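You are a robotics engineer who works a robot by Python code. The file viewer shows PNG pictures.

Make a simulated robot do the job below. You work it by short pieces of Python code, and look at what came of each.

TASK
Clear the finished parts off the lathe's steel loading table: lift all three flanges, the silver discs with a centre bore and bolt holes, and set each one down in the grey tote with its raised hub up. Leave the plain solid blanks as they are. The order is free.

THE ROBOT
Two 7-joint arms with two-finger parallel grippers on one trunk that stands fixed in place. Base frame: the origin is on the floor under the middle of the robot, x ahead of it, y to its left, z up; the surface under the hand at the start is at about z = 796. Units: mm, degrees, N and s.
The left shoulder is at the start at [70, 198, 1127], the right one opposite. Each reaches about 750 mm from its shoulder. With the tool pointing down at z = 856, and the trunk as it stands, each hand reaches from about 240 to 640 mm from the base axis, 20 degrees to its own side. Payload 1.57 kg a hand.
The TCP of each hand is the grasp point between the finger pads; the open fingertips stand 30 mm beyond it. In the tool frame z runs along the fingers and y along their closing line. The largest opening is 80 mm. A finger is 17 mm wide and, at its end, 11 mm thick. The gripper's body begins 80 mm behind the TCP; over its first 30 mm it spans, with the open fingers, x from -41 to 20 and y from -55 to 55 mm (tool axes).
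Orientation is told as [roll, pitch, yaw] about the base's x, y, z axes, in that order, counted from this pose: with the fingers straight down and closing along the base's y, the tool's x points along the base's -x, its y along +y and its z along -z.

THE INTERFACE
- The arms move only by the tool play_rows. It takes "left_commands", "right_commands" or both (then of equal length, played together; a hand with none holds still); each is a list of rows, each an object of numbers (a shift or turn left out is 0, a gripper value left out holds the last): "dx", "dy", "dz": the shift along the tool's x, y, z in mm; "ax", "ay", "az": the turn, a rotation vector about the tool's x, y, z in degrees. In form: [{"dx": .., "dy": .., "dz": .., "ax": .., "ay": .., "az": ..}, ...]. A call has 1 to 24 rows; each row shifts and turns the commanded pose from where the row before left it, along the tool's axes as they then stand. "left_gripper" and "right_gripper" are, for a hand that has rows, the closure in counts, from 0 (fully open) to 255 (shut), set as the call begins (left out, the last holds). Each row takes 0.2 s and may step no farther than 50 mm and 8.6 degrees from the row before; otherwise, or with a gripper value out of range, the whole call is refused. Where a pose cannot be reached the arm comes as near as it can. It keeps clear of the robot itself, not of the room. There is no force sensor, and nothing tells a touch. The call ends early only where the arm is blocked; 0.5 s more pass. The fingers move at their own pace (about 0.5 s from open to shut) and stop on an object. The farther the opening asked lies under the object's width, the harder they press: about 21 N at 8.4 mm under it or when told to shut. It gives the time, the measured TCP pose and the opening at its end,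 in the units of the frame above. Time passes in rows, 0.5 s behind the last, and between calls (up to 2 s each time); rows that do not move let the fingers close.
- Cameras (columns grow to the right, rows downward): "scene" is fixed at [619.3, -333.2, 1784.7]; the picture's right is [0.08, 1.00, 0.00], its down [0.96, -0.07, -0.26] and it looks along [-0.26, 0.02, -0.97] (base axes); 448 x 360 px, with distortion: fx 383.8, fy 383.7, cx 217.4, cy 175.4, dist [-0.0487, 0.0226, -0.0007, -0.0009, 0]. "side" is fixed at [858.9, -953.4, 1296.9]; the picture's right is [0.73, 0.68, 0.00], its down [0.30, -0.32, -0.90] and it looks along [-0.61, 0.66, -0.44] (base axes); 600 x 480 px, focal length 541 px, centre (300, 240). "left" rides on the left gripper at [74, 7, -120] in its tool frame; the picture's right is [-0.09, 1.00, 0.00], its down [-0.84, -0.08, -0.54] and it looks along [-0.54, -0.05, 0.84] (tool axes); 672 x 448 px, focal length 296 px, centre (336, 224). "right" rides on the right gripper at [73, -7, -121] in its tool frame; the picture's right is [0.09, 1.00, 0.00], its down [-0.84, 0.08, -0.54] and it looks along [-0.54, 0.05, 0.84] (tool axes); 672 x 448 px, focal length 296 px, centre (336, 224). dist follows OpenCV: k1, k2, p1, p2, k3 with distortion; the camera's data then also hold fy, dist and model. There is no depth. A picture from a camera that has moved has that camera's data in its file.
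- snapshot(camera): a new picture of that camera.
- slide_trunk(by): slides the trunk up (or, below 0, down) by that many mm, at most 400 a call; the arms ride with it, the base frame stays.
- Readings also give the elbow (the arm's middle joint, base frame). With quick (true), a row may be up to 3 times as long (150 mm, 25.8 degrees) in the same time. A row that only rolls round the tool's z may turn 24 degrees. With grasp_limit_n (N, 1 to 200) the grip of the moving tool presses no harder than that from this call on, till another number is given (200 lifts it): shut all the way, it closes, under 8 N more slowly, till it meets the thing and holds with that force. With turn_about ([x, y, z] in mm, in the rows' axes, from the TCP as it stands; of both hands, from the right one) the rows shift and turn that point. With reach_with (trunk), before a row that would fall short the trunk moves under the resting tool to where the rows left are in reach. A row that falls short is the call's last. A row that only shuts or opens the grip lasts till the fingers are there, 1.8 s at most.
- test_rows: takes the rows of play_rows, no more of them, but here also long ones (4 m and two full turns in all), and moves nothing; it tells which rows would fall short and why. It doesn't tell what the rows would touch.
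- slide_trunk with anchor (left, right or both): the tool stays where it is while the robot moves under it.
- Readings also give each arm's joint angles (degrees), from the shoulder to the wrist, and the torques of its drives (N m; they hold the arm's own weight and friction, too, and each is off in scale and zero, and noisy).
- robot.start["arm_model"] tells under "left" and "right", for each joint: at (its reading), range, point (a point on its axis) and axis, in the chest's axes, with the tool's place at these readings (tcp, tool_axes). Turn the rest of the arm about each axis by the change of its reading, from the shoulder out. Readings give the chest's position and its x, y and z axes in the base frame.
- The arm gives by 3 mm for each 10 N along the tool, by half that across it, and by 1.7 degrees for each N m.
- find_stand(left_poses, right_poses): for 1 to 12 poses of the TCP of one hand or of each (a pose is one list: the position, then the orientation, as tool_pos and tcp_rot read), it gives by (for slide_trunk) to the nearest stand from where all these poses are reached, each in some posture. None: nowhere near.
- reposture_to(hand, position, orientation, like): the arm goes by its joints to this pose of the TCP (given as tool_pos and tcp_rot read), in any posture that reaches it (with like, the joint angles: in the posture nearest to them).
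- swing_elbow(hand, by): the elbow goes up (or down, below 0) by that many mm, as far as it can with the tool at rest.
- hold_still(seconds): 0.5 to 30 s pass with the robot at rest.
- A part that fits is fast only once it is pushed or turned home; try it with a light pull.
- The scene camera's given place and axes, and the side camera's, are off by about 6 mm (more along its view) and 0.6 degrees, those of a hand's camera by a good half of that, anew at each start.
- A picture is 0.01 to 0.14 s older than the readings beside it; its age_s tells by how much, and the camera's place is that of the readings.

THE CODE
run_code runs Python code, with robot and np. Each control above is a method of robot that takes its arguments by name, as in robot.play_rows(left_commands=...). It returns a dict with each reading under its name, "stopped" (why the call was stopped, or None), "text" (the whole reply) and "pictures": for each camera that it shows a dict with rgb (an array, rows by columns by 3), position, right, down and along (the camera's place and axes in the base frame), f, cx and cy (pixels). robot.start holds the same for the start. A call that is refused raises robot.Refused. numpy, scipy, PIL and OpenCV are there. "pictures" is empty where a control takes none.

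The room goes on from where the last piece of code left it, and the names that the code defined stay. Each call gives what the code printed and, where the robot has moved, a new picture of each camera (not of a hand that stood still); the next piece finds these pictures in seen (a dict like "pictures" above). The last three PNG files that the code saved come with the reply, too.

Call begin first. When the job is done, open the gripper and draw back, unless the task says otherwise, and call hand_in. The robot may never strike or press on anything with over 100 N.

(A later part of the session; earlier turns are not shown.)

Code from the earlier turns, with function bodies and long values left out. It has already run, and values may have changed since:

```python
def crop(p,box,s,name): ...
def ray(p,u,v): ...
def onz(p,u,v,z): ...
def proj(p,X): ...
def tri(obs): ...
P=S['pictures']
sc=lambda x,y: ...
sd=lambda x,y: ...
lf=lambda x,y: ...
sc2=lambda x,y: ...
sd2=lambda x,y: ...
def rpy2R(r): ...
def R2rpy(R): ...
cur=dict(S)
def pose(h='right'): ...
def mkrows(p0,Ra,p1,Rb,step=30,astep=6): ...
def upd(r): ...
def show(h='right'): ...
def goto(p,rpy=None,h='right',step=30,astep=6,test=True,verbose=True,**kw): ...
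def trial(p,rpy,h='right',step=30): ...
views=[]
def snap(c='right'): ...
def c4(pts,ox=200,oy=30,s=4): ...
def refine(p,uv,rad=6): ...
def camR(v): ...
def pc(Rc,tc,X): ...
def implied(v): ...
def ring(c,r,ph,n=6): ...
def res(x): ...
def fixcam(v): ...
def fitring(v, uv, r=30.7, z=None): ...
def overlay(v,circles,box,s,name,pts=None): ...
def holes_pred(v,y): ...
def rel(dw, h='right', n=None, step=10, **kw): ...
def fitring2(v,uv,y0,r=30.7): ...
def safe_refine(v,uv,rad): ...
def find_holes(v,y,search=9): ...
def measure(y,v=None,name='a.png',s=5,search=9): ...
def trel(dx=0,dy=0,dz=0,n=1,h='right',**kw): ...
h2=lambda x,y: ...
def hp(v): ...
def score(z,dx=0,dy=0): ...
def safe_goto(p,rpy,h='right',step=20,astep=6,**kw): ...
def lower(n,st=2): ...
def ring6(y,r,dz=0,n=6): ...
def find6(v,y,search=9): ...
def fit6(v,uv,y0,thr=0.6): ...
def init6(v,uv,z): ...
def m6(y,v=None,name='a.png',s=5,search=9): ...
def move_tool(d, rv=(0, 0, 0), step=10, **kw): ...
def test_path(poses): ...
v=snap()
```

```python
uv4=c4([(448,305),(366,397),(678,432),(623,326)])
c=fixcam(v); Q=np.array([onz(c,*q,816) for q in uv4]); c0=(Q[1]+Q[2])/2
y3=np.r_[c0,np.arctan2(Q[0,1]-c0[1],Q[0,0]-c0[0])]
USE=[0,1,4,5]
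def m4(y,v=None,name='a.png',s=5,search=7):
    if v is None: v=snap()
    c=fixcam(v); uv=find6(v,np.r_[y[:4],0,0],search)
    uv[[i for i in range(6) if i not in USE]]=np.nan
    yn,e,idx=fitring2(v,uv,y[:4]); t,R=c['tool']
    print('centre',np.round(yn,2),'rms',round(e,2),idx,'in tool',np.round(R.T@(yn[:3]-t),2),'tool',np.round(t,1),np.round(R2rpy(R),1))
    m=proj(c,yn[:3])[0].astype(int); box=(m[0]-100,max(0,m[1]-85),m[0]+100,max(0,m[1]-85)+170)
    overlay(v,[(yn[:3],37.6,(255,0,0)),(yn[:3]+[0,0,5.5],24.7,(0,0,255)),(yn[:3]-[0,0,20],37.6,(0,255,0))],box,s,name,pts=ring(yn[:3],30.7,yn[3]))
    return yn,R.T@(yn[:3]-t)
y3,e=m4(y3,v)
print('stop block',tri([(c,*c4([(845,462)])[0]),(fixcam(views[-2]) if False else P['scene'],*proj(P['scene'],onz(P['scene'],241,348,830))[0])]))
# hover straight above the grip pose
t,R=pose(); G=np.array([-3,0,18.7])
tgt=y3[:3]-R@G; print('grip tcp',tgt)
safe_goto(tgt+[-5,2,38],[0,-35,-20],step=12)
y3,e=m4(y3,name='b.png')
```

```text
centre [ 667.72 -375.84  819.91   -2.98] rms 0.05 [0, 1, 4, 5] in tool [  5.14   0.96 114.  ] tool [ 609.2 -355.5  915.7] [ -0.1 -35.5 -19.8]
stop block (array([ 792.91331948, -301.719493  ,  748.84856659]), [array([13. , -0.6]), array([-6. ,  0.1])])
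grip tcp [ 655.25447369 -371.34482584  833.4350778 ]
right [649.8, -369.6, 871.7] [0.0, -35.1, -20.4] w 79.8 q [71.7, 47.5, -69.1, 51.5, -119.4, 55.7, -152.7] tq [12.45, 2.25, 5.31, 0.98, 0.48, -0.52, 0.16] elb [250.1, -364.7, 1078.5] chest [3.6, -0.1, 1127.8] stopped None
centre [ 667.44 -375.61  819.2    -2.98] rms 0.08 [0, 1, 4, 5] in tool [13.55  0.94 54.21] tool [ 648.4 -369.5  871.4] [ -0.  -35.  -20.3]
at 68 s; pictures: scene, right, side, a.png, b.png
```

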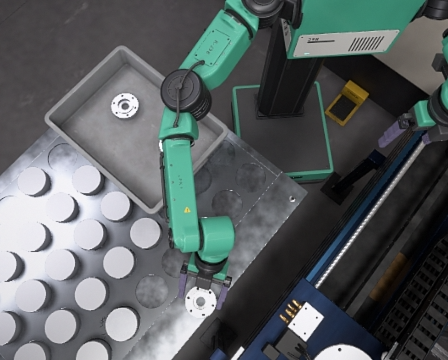

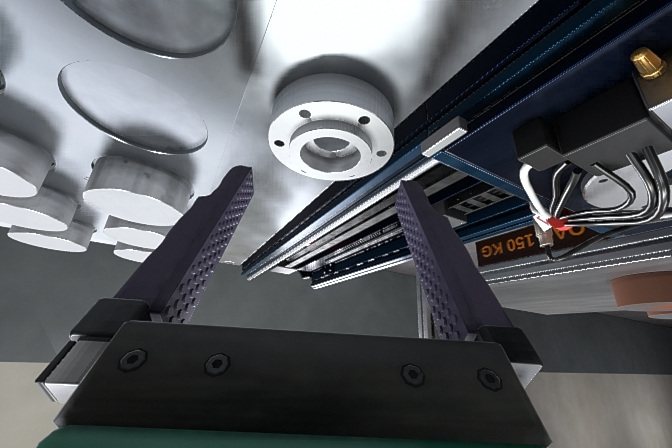

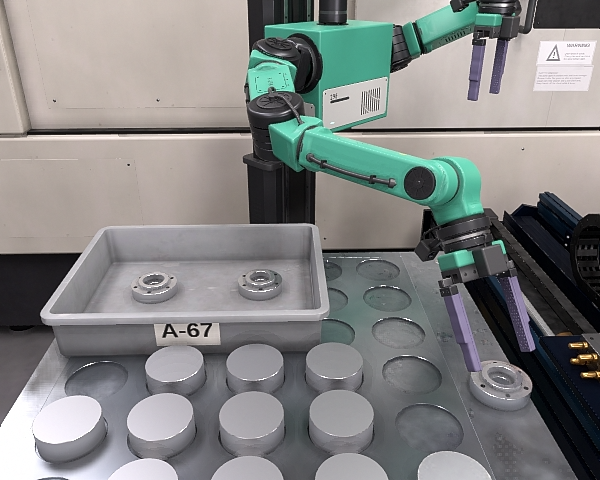

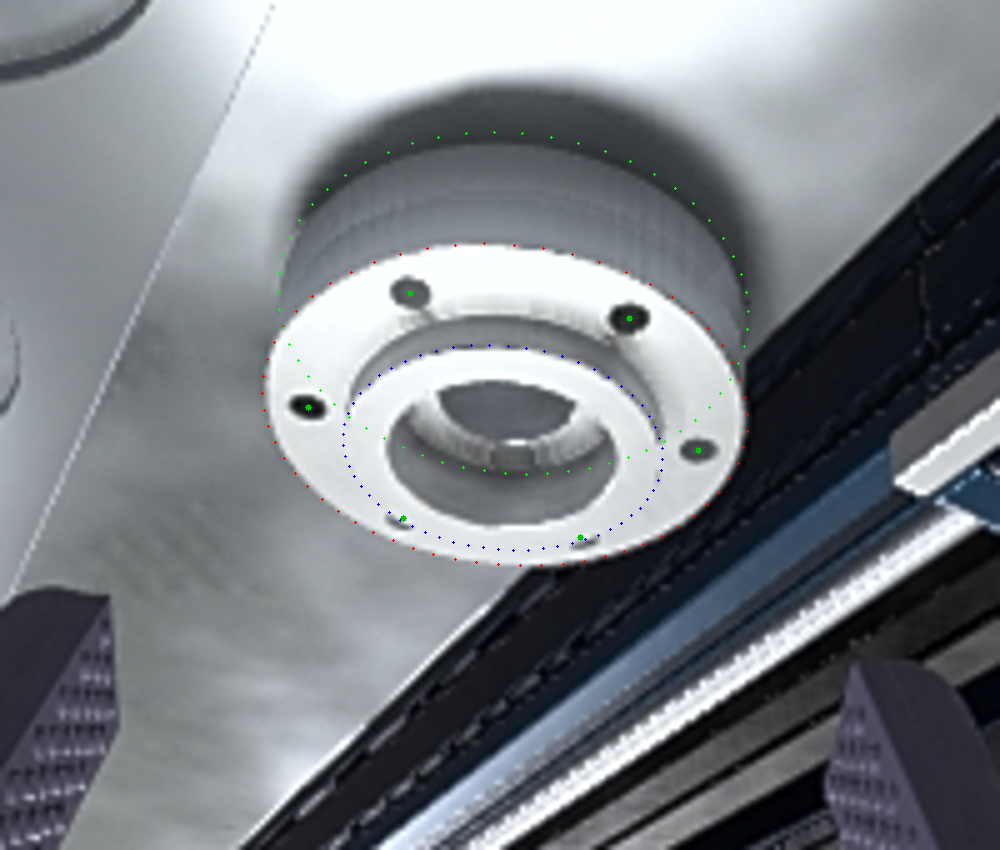

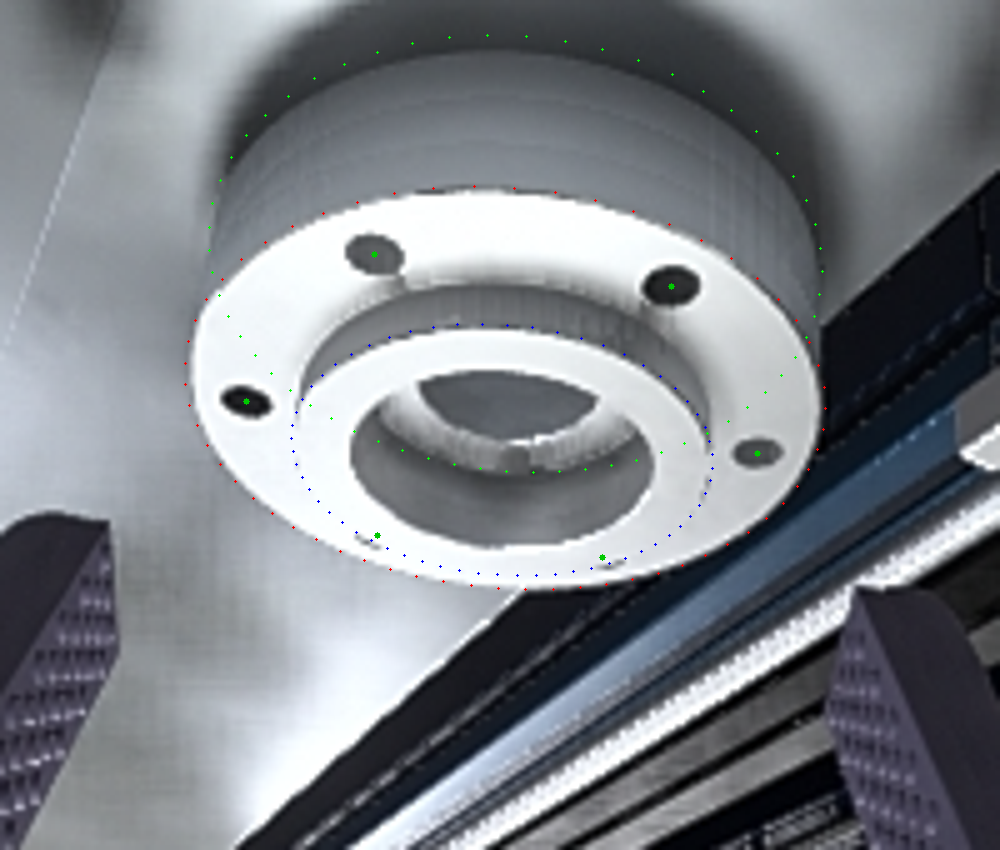

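```python
G=np.array([-2.6,0,19.3]); t,R=pose(); up=R.T@np.array([0,0,1.])
d=e-G+up*20; d[1]*=0.7
move_tool(d,step=6)
y3,e=m4(y3)
print('left to go (base)',R@(e-G))
crop(snap('side'),(440,290,560,430),7,'c.png')
```

```text
right [655.6, -371.0, 854.1] [0.0, -35.0, -20.3] w 79.8 q [70.5, 44.8, -69.0, 46.4, -119.1, 52.8, -154.6] tq [13.26, 2.25, 5.08, 0.94, 0.57, -0.5, 0.12] elb [260.1, -356.8, 1071.4] chest [3.8, 0.0, 1127.8] stopped None
centre [ 668.5  -376.12  819.44   -2.98] rms 0.11 [0, 1, 4, 5] in tool [ 8.81  0.66 36.41] tool [ 655.4 -372.   854.3] [  0.1 -35.  -20.4]
left to go (base) [  0.69768057   0.44054563 -20.5627455 ]
at 69 s; pictures: scene, right, side, a.png, c.png
```

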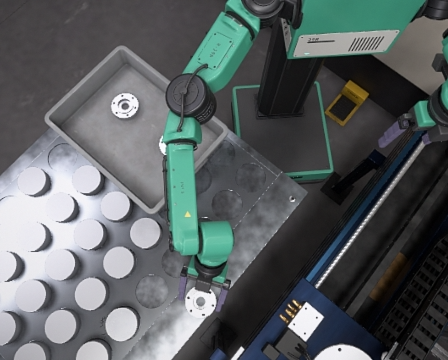

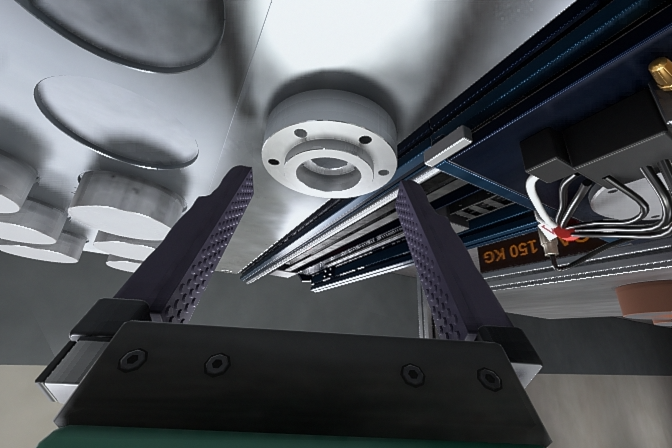

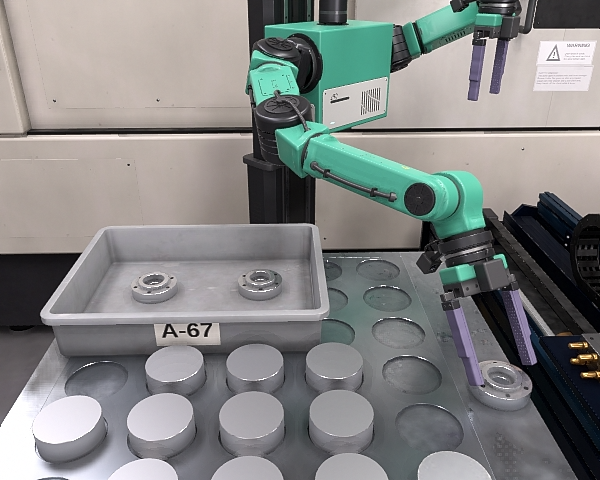

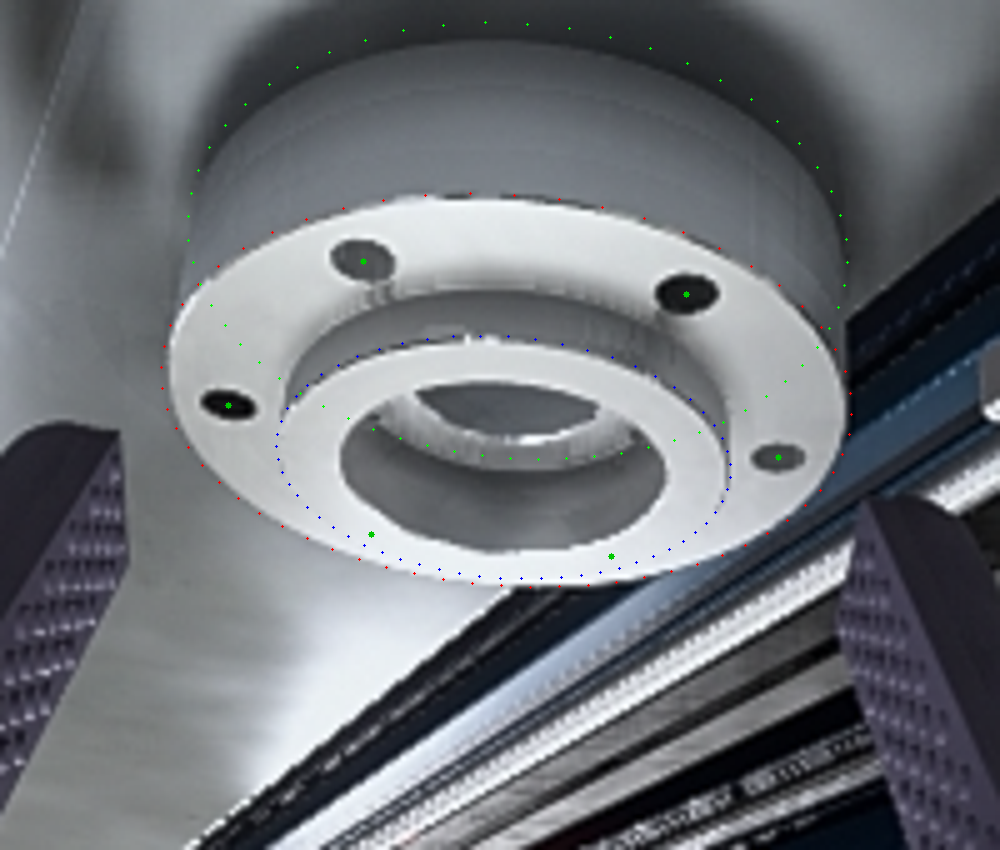

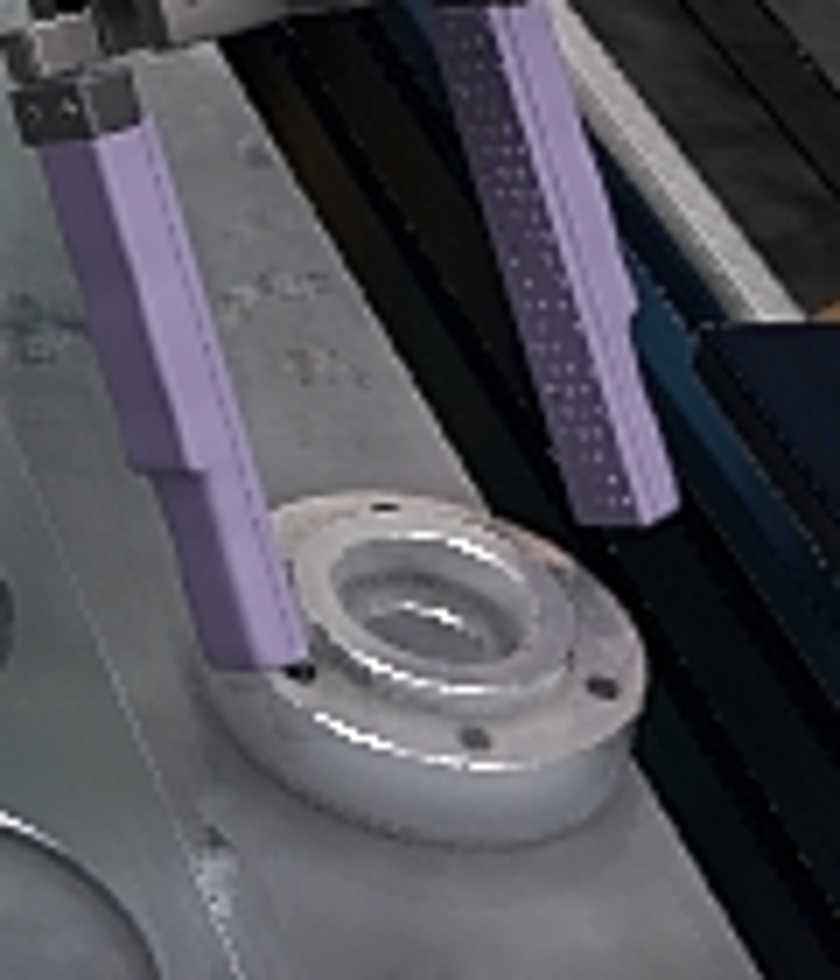

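```python
d=e-G+up*11; d[1]*=0.7
move_tool(d,step=3.5); y3,e=m4(y3)
print('left to go (base)',R@(e-G))
assert abs(e[1])<1.6
d=e-G; d[1]*=0.6
move_tool(d,step=3.5); y3,e=m4(y3,name='b.png')
print('left to go (base)',R@(e-G))
crop(snap('side'),(440,290,560,430),7,'c.png')
```

```text
right [657.6, -373.0, 843.7] [0.0, -35.0, -20.3] w 79.8 q [69.6, 43.7, -69.0, 44.5, -119.0, 51.4, -155.2] tq [12.82, 1.89, 4.94, 0.94, 0.58, -0.55, 0.12] elb [259.1, -351.7, 1068.6] chest [3.9, 0.0, 1127.8] stopped None
centre [ 668.84 -375.98  817.94   -2.98] rms 0.11 [0, 1, 4, 5] in tool [ 3.84  0.07 27.56] tool [ 657.  -371.7  842.7] [  0.  -35.  -20.4]
left to go (base) [ -0.46131594   0.25046772 -10.45749546]
right [657.8, -371.4, 834.1] [-0.1, -35.1, -20.4] w 79.8 q [68.7, 43.2, -69.1, 43.6, -119.0, 50.0, -155.2] tq [12.83, 2.47, 4.83, 0.91, 0.59, -0.45, 0.1] elb [261.7, -350.1, 1062.0] chest [3.8, -0.1, 1127.8] stopped None
centre [ 668.21 -376.44  819.58   -2.98] rms 0.1 [0, 1, 4, 5] in tool [-2.2   0.6  19.87] tool [ 655.6 -372.4  834.6] [ -0.1 -35.2 -20.3]
left to go (base) [ 0.21318568  0.56606127 -0.70095573]
at 71 s; pictures: scene, right, side, a.png, b.png, c.png
```

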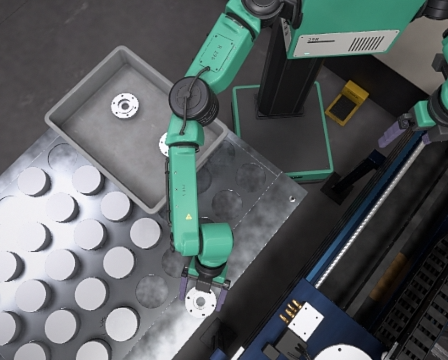

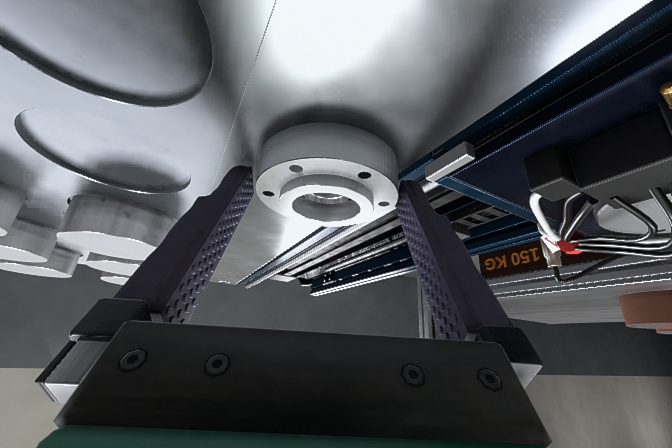

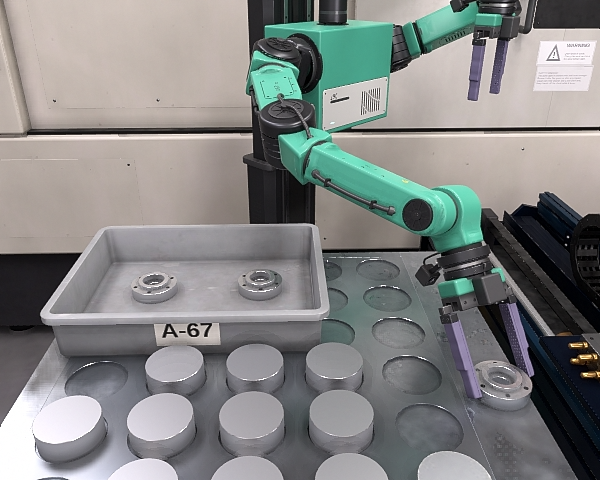

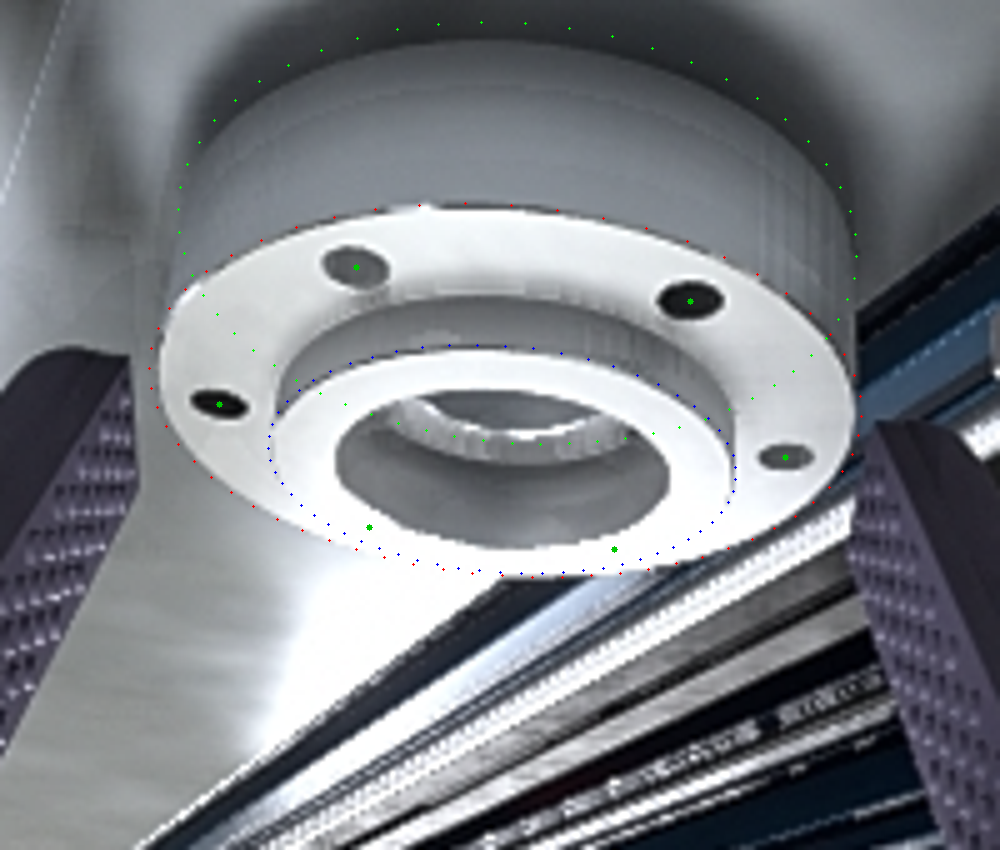

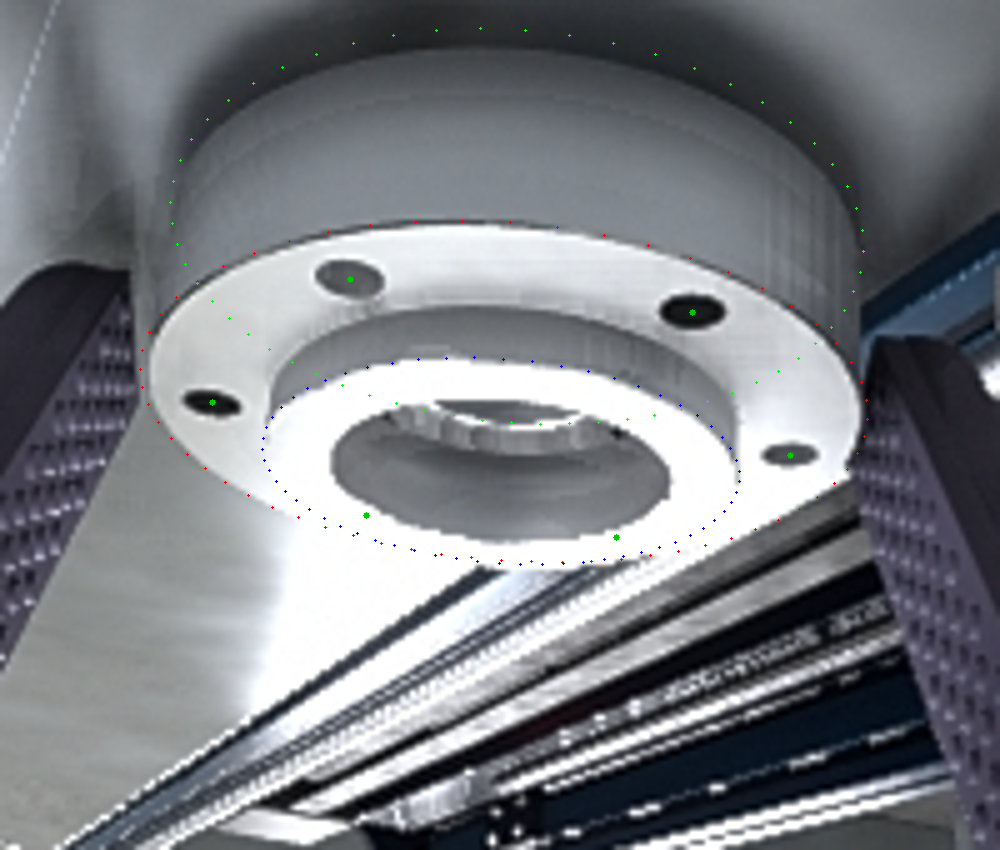

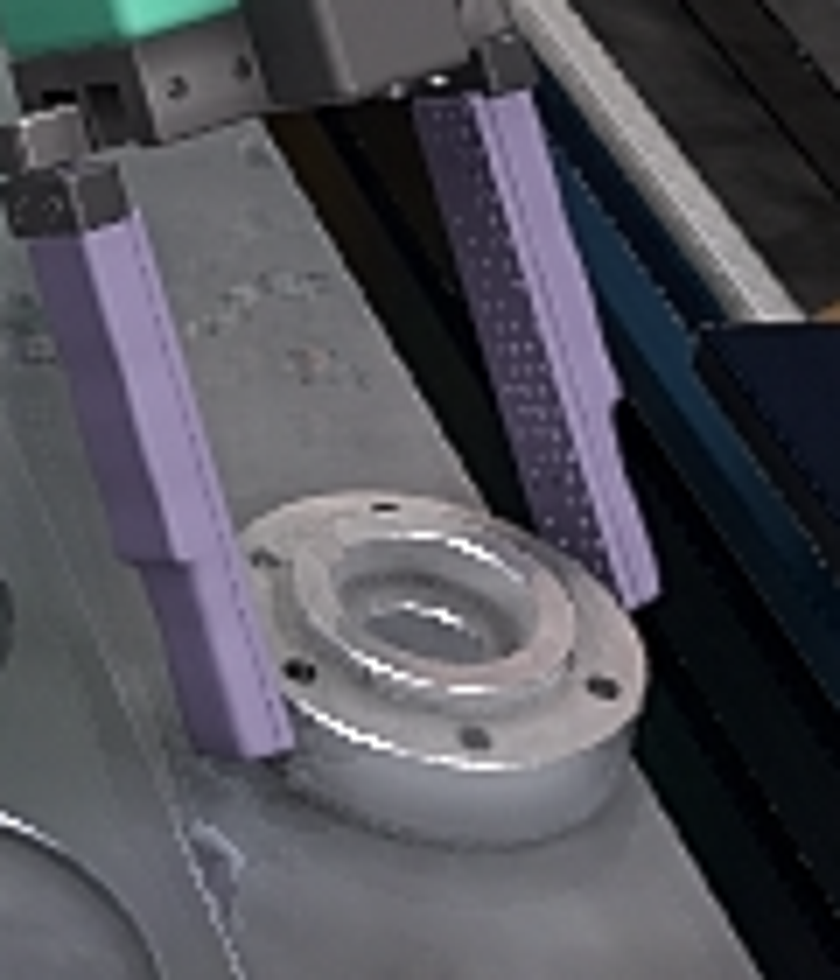

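```python
trel(0,0,0,3,right_gripper=255); y3,e0=m4(y3)
assert 73<cur['right_grip_width']<77
rel([0,0,12],step=4); y3[2]+=12; y3,e=m4(y3)
assert np.linalg.norm(e-e0)<2
rel([-40,5,25],step=8); y3[:3]+=[-40,5,25]; y3,e=m4(y3,name='b.png')
crop(snap('side'),(420,270,560,430),6,'c.png')
```

```text
right [657.5, -371.3, 834.0] [0.1, -34.8, -20.2] w 75.5 q [68.7, 43.2, -69.1, 43.6, -118.8, 50.2, -155.4] tq [13.43, 2.55, 5.21, 1.15, 0.63, -0.66, 0.12] elb [259.2, -351.1, 1064.3] chest [4.2, -0.3, 1127.8] stopped None
centre [ 666.06 -375.26  819.13   -2.98] rms 0.13 [0, 1, 4, 5] in tool [-2.33 -0.2  19.51] tool [ 653.9 -370.6  833.8] [  0.  -34.8 -20.2]
right [655.8, -370.9, 846.5] [0.1, -34.8, -20.2] w 75.5 q [69.8, 44.4, -69.2, 45.7, -118.9, 52.0, -154.7] tq [13.87, 2.07, 5.55, 0.66, 0.68, -0.64, 0.06] elb [259.5, -354.0, 1068.0] chest [4.2, -0.2, 1127.8] stopped None
centre [ 667.01 -374.71  832.28   -2.98] rms 0.14 [0, 1, 4, 5] in tool [-2.29 -0.19 19.42] tool [ 654.9 -370.1  846.9] [  0.1 -34.8 -20.3]
right [615.9, -365.9, 872.8] [0.1, -34.8, -20.3] w 75.5 q [69.6, 56.5, -70.3, 66.7, -120.2, 57.9, -145.3] tq [12.84, 1.78, 6.92, 0.29, 0.48, -0.67, 0.09] elb [225.9, -394.8, 1080.4] chest [4.0, -0.3, 1127.8] stopped None
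centre [ 626.34 -371.09  855.87   -2.98] rms 0.14 [0, 1, 4, 5] in tool [-2.38 -0.19 19.56] tool [ 614.1 -366.4  870.6] [  0.1 -34.8 -20.4]
at 76 s; pictures: scene, right, side, a.png, b.png, c.png
```

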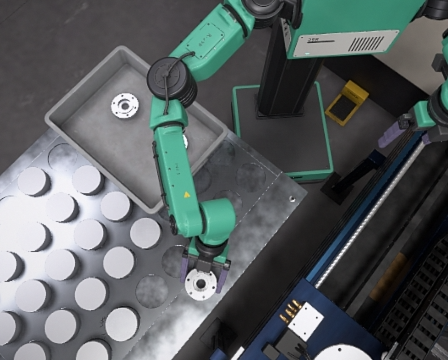

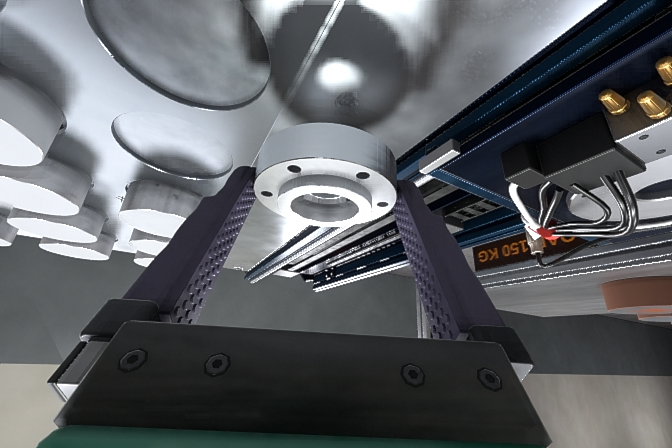

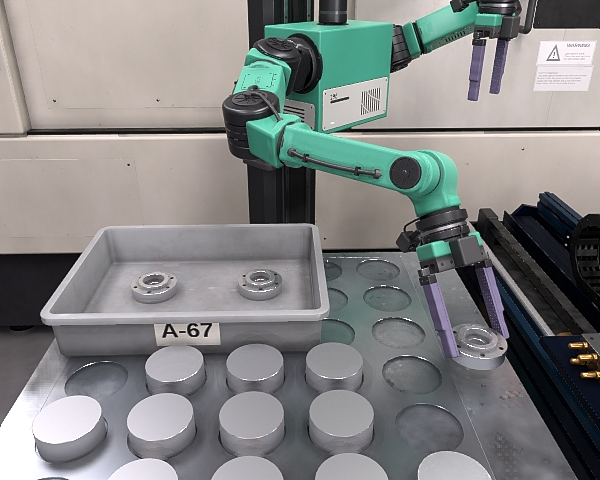

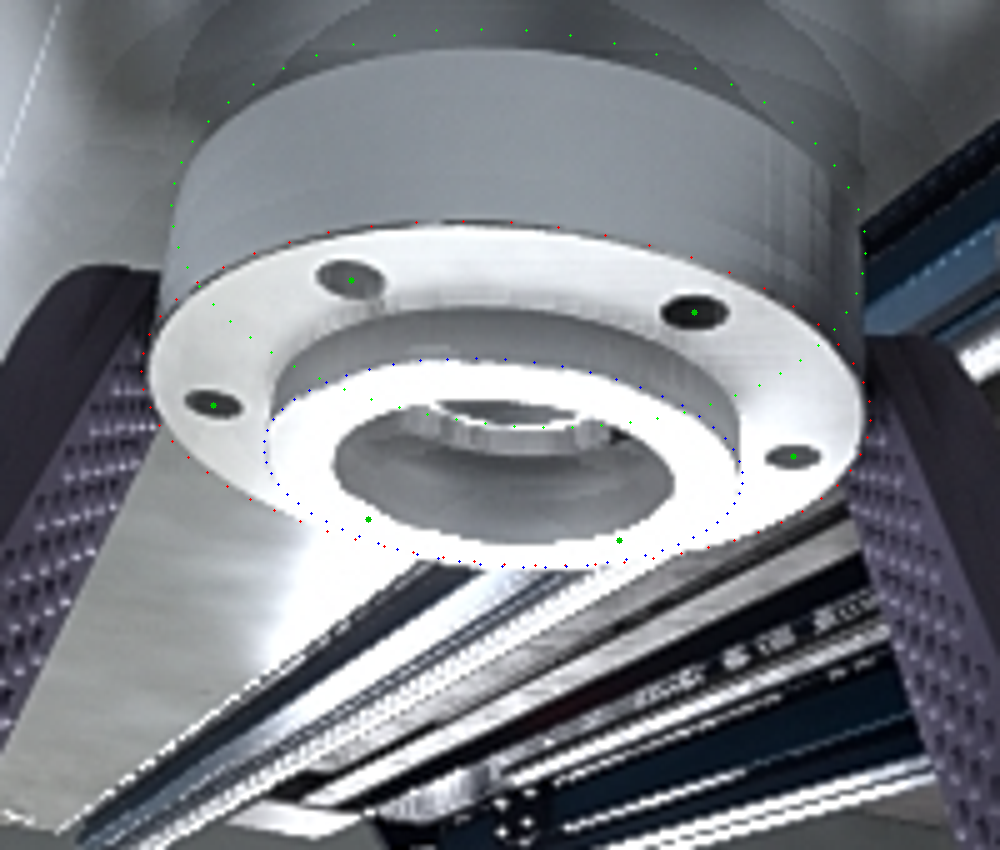

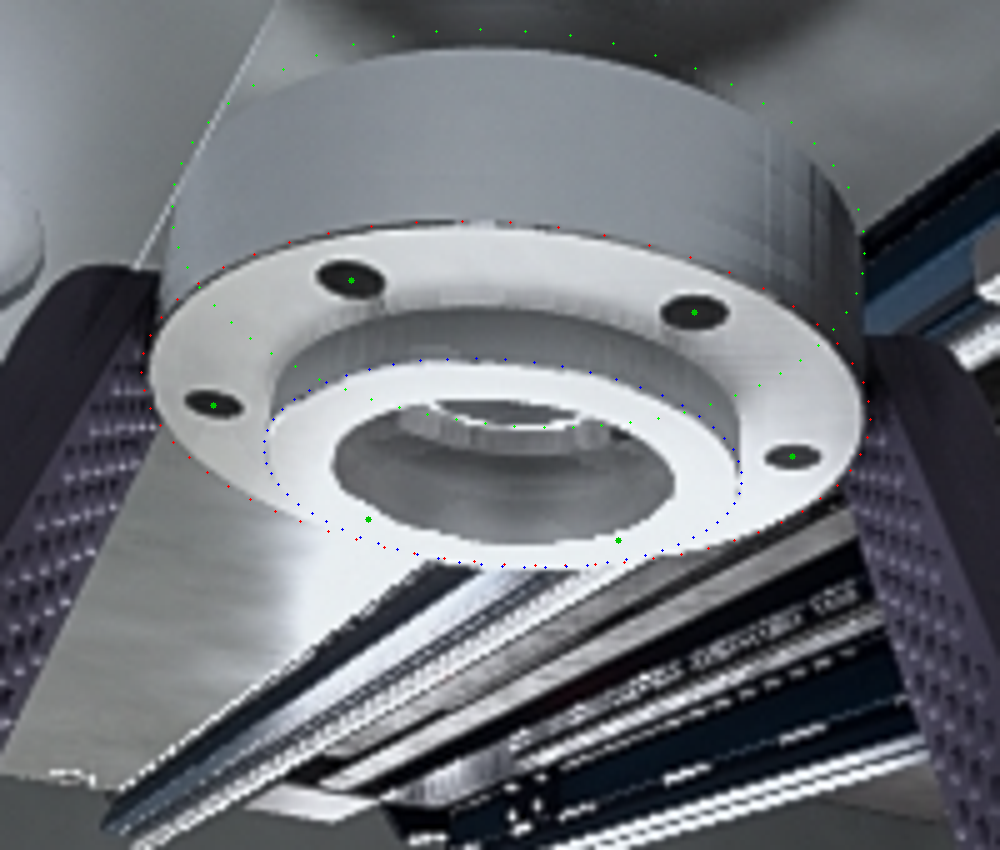

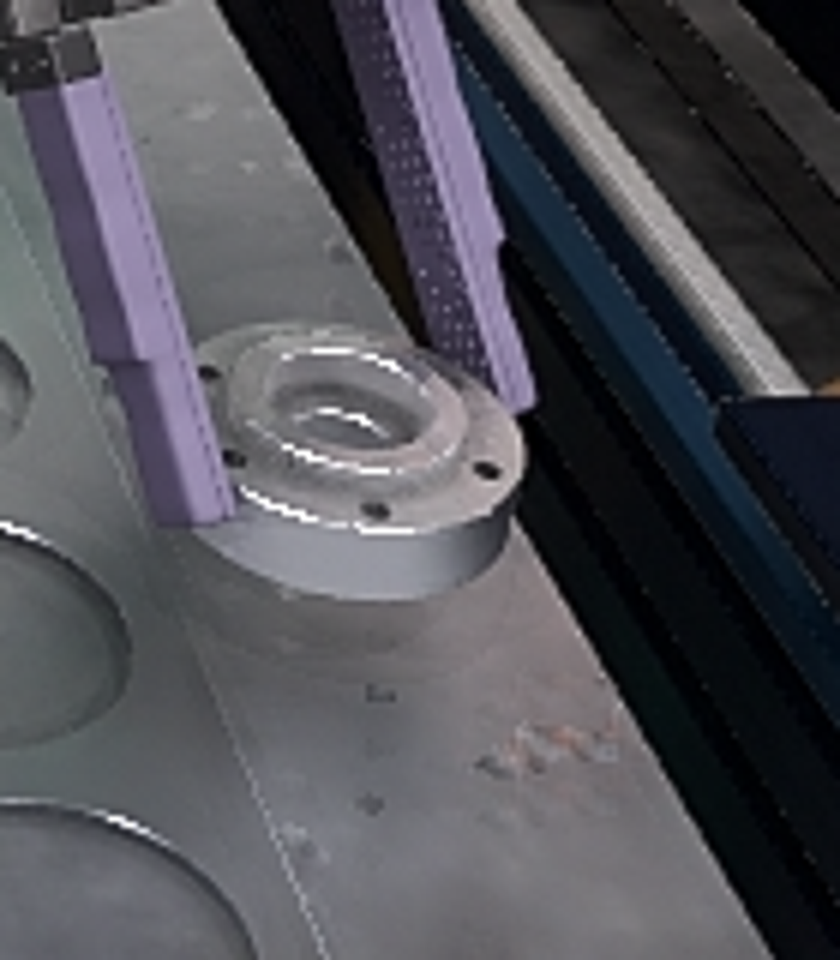

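```python
safe_goto([550,-360,970],[0,-35,-25],step=18)
safe_goto([400,-450,970],[0,-35,-55],step=18,astep=4)
safe_goto([255,-534,970],[0,-35,-90],step=18,astep=4)
t,R=pose(); y3[:3]=t+R@e; y3[3]+=np.radians(-69.7)
y3,e=m4(y3)
```

```text
right [549.2, -359.5, 967.8] [0.0, -35.3, -25.0] w 75.5 q [76.4, 70.9, -66.4, 91.7, -119.0, 75.1, -134.6] tq [10.69, 1.19, 7.68, -0.3, 0.32, -0.55, 0.08] elb [178.6, -425.1, 1113.3] chest [3.9, -0.5, 1127.8] stopped None
right [401.5, -451.0, 970.6] [-0.1, -34.7, -55.0] w 75.5 q [72.8, 99.1, -65.3, 114.1, -117.3, 84.1, -109.1] tq [5.66, 2.12, 7.13, -1.25, 0.05, -0.25, 0.1] elb [61.5, -449.8, 1138.7] chest [3.3, -1.0, 1128.0] stopped None
right [253.7, -534.0, 969.1] [0.0, -35.4, -89.9] w 75.5 q [76.6, 121.9, -72.0, 119.4, -116.1, 91.1, -92.2] tq [1.49, 1.6, 6.5, -1.78, -0.06, -0.12, 0.12] elb [-34.3, -422.4, 1159.4] chest [1.0, -1.4, 1125.5] stopped None
centre [ 252.41 -547.15  954.76   -4.2 ] rms 0.16 [0, 1, 4, 5] in tool [-2.14 -0.2  19.38] tool [ 252.6 -534.2  969.3] [ -0.1 -35.3 -89.8]
at 83 s; pictures: scene, right, side, a.png
```

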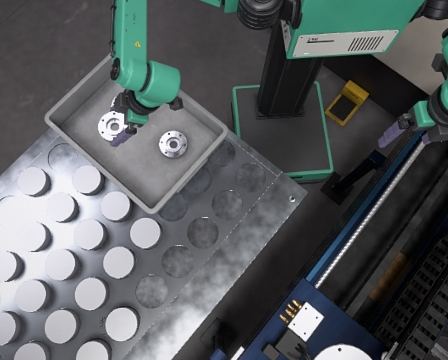

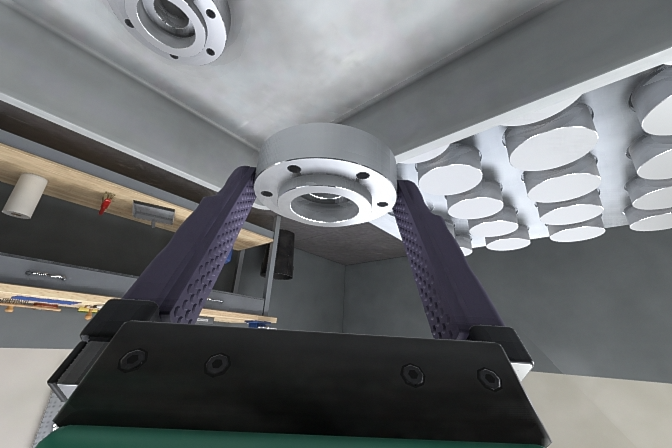

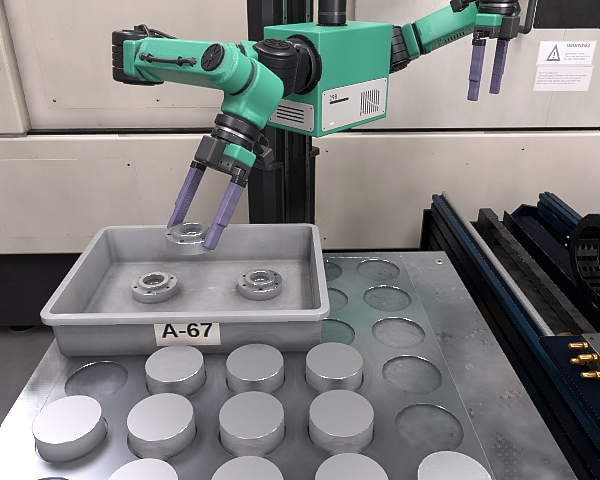

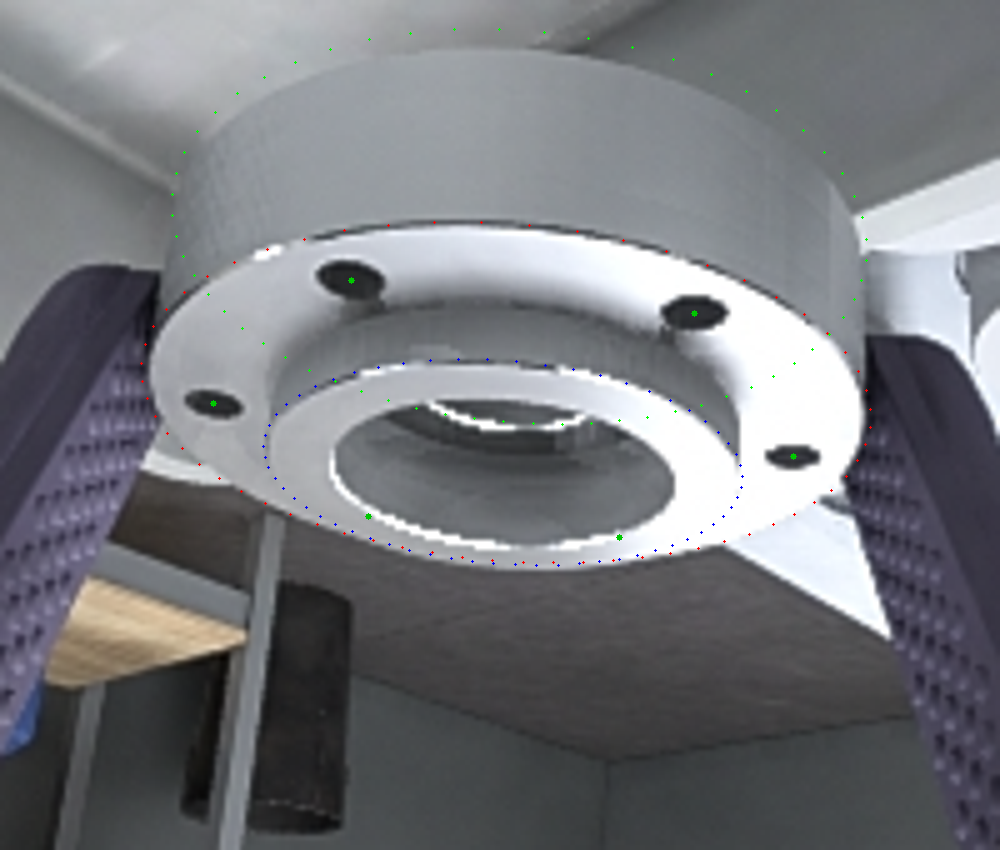

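```python
safe_goto([255,-534,900],[0,-35,-90],step=15)
crop(snap('side'),(120,150,340,340),5,'b.png')
safe_goto([255,-534,850],[0,-35,-90],step=10)
crop(snap('side'),(120,150,340,340),5,'c.png')
```

```text
right [257.0, -534.0, 899.5] [0.5, -34.9, -90.3] w 75.5 q [75.0, 118.6, -84.7, 118.4, -122.9, 81.1, -83.8] tq [1.85, 2.73, 6.61, -0.79, 0.08, -0.08, 0.05] elb [-22.4, -434.0, 1153.7] chest [0.7, -2.5, 1129.6] stopped None
right [253.0, -534.2, 849.2] [-0.3, -34.9, -89.9] w 75.5 q [71.0, 114.2, -91.1, 115.6, -127.3, 74.7, -77.0] tq [2.24, 3.44, 6.38, -0.67, 0.06, 0.02, 0.06] elb [-4.2, -437.1, 1154.9] chest [1.0, -2.6, 1129.5] stopped None
at 86 s; pictures: scene, right, side, b.png, c.png
```

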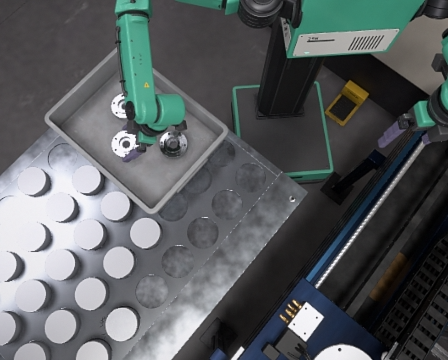

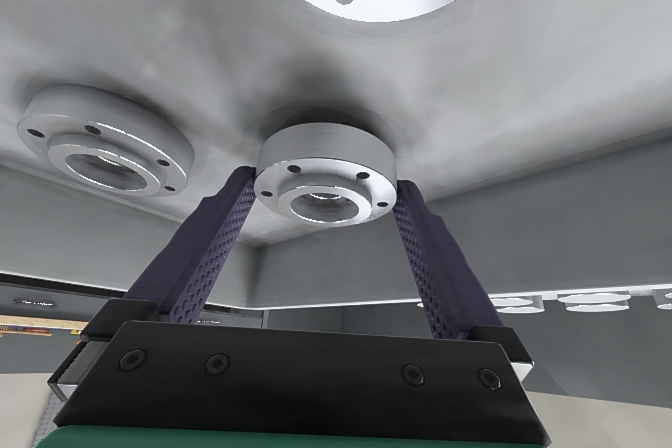

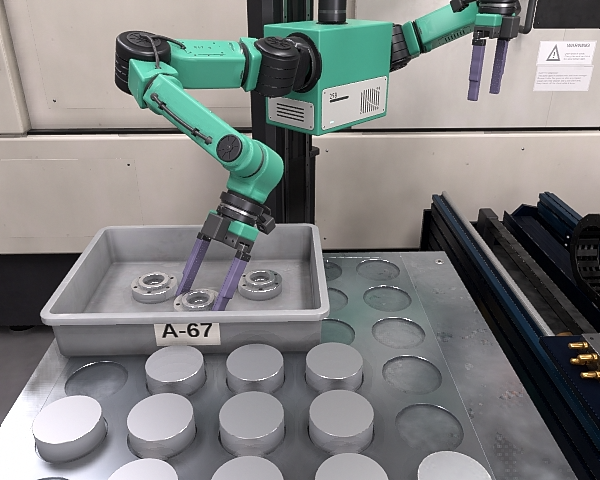

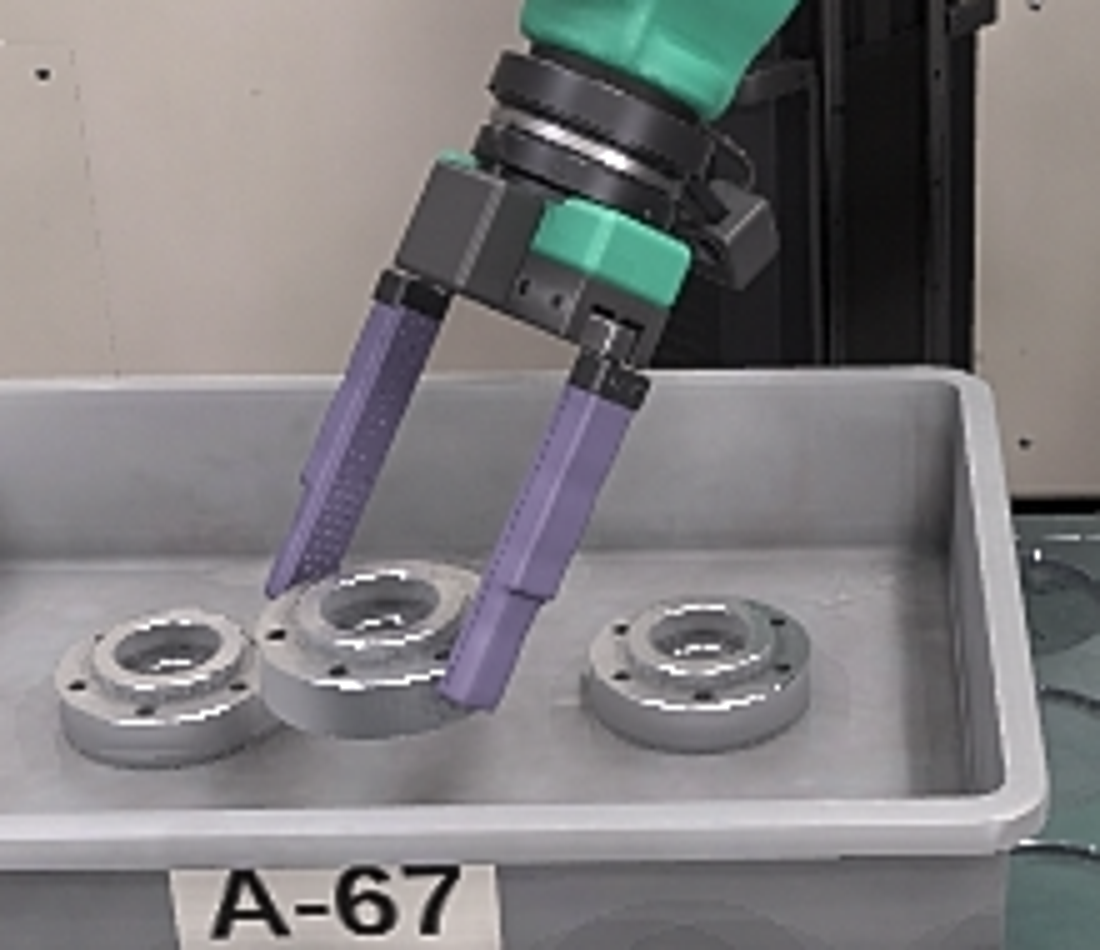

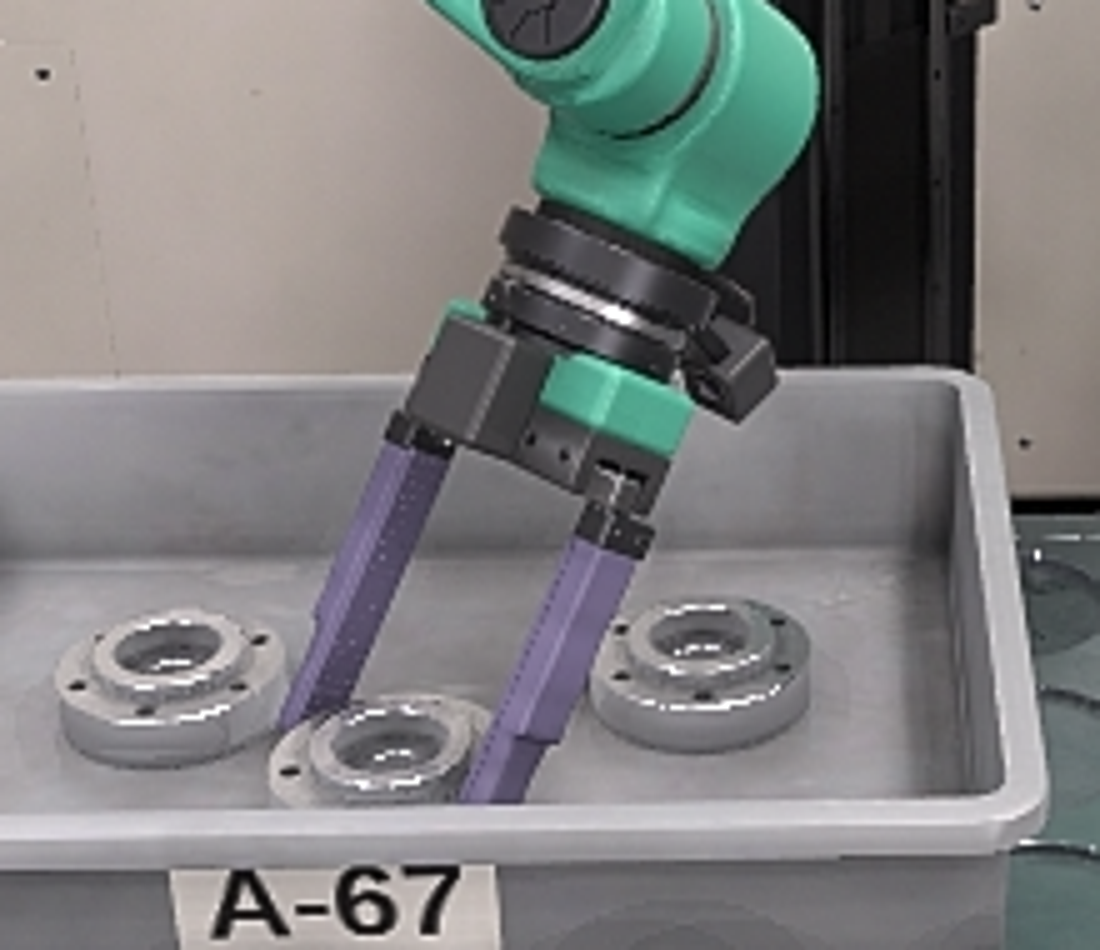

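```python
lower(2,4); lower(3,2)
t,R=pose(); y3[:3]=t+R@e
y3,e=m4(y3)
```

```text
[253.6, -534.6, 847.2] 846.9 [-0.3, -34.9, -89.9] [2.03, 2.91, 5.82, -1.12, -0.04, 0.03, 0.16] None
[254.5, -534.7, 842.1] 841.8 [-0.2, -34.9, -89.9] [2.28, 3.22, 6.17, -0.81, -0.01, 0.04, 0.12] None
[252.7, -534.3, 840.6] 839.8 [-0.3, -34.9, -89.9] [2.27, 2.99, 6.04, -0.94, -0.01, 0.05, 0.11] None
[253.3, -534.1, 838.2] 838.4 [-0.3, -34.9, -89.9] [2.31, 2.99, 6.09, -0.93, -0.03, 0.05, 0.11] None
[252.4, -533.1, 838.0] 837.2 [-0.2, -34.9, -89.9] [2.05, 2.79, 5.57, -1.11, 0.04, 0.07, 0.12] None
centre [ 252.03 -546.64  822.49   -4.2 ] rms 0.04 [0, 1, 4, 5] in tool [-2.29 -0.18 19.46] tool [ 252.3 -533.7  837.2] [ -0.2 -34.8 -89.9]
at 89 s; pictures: scene, right, side, a.png
```

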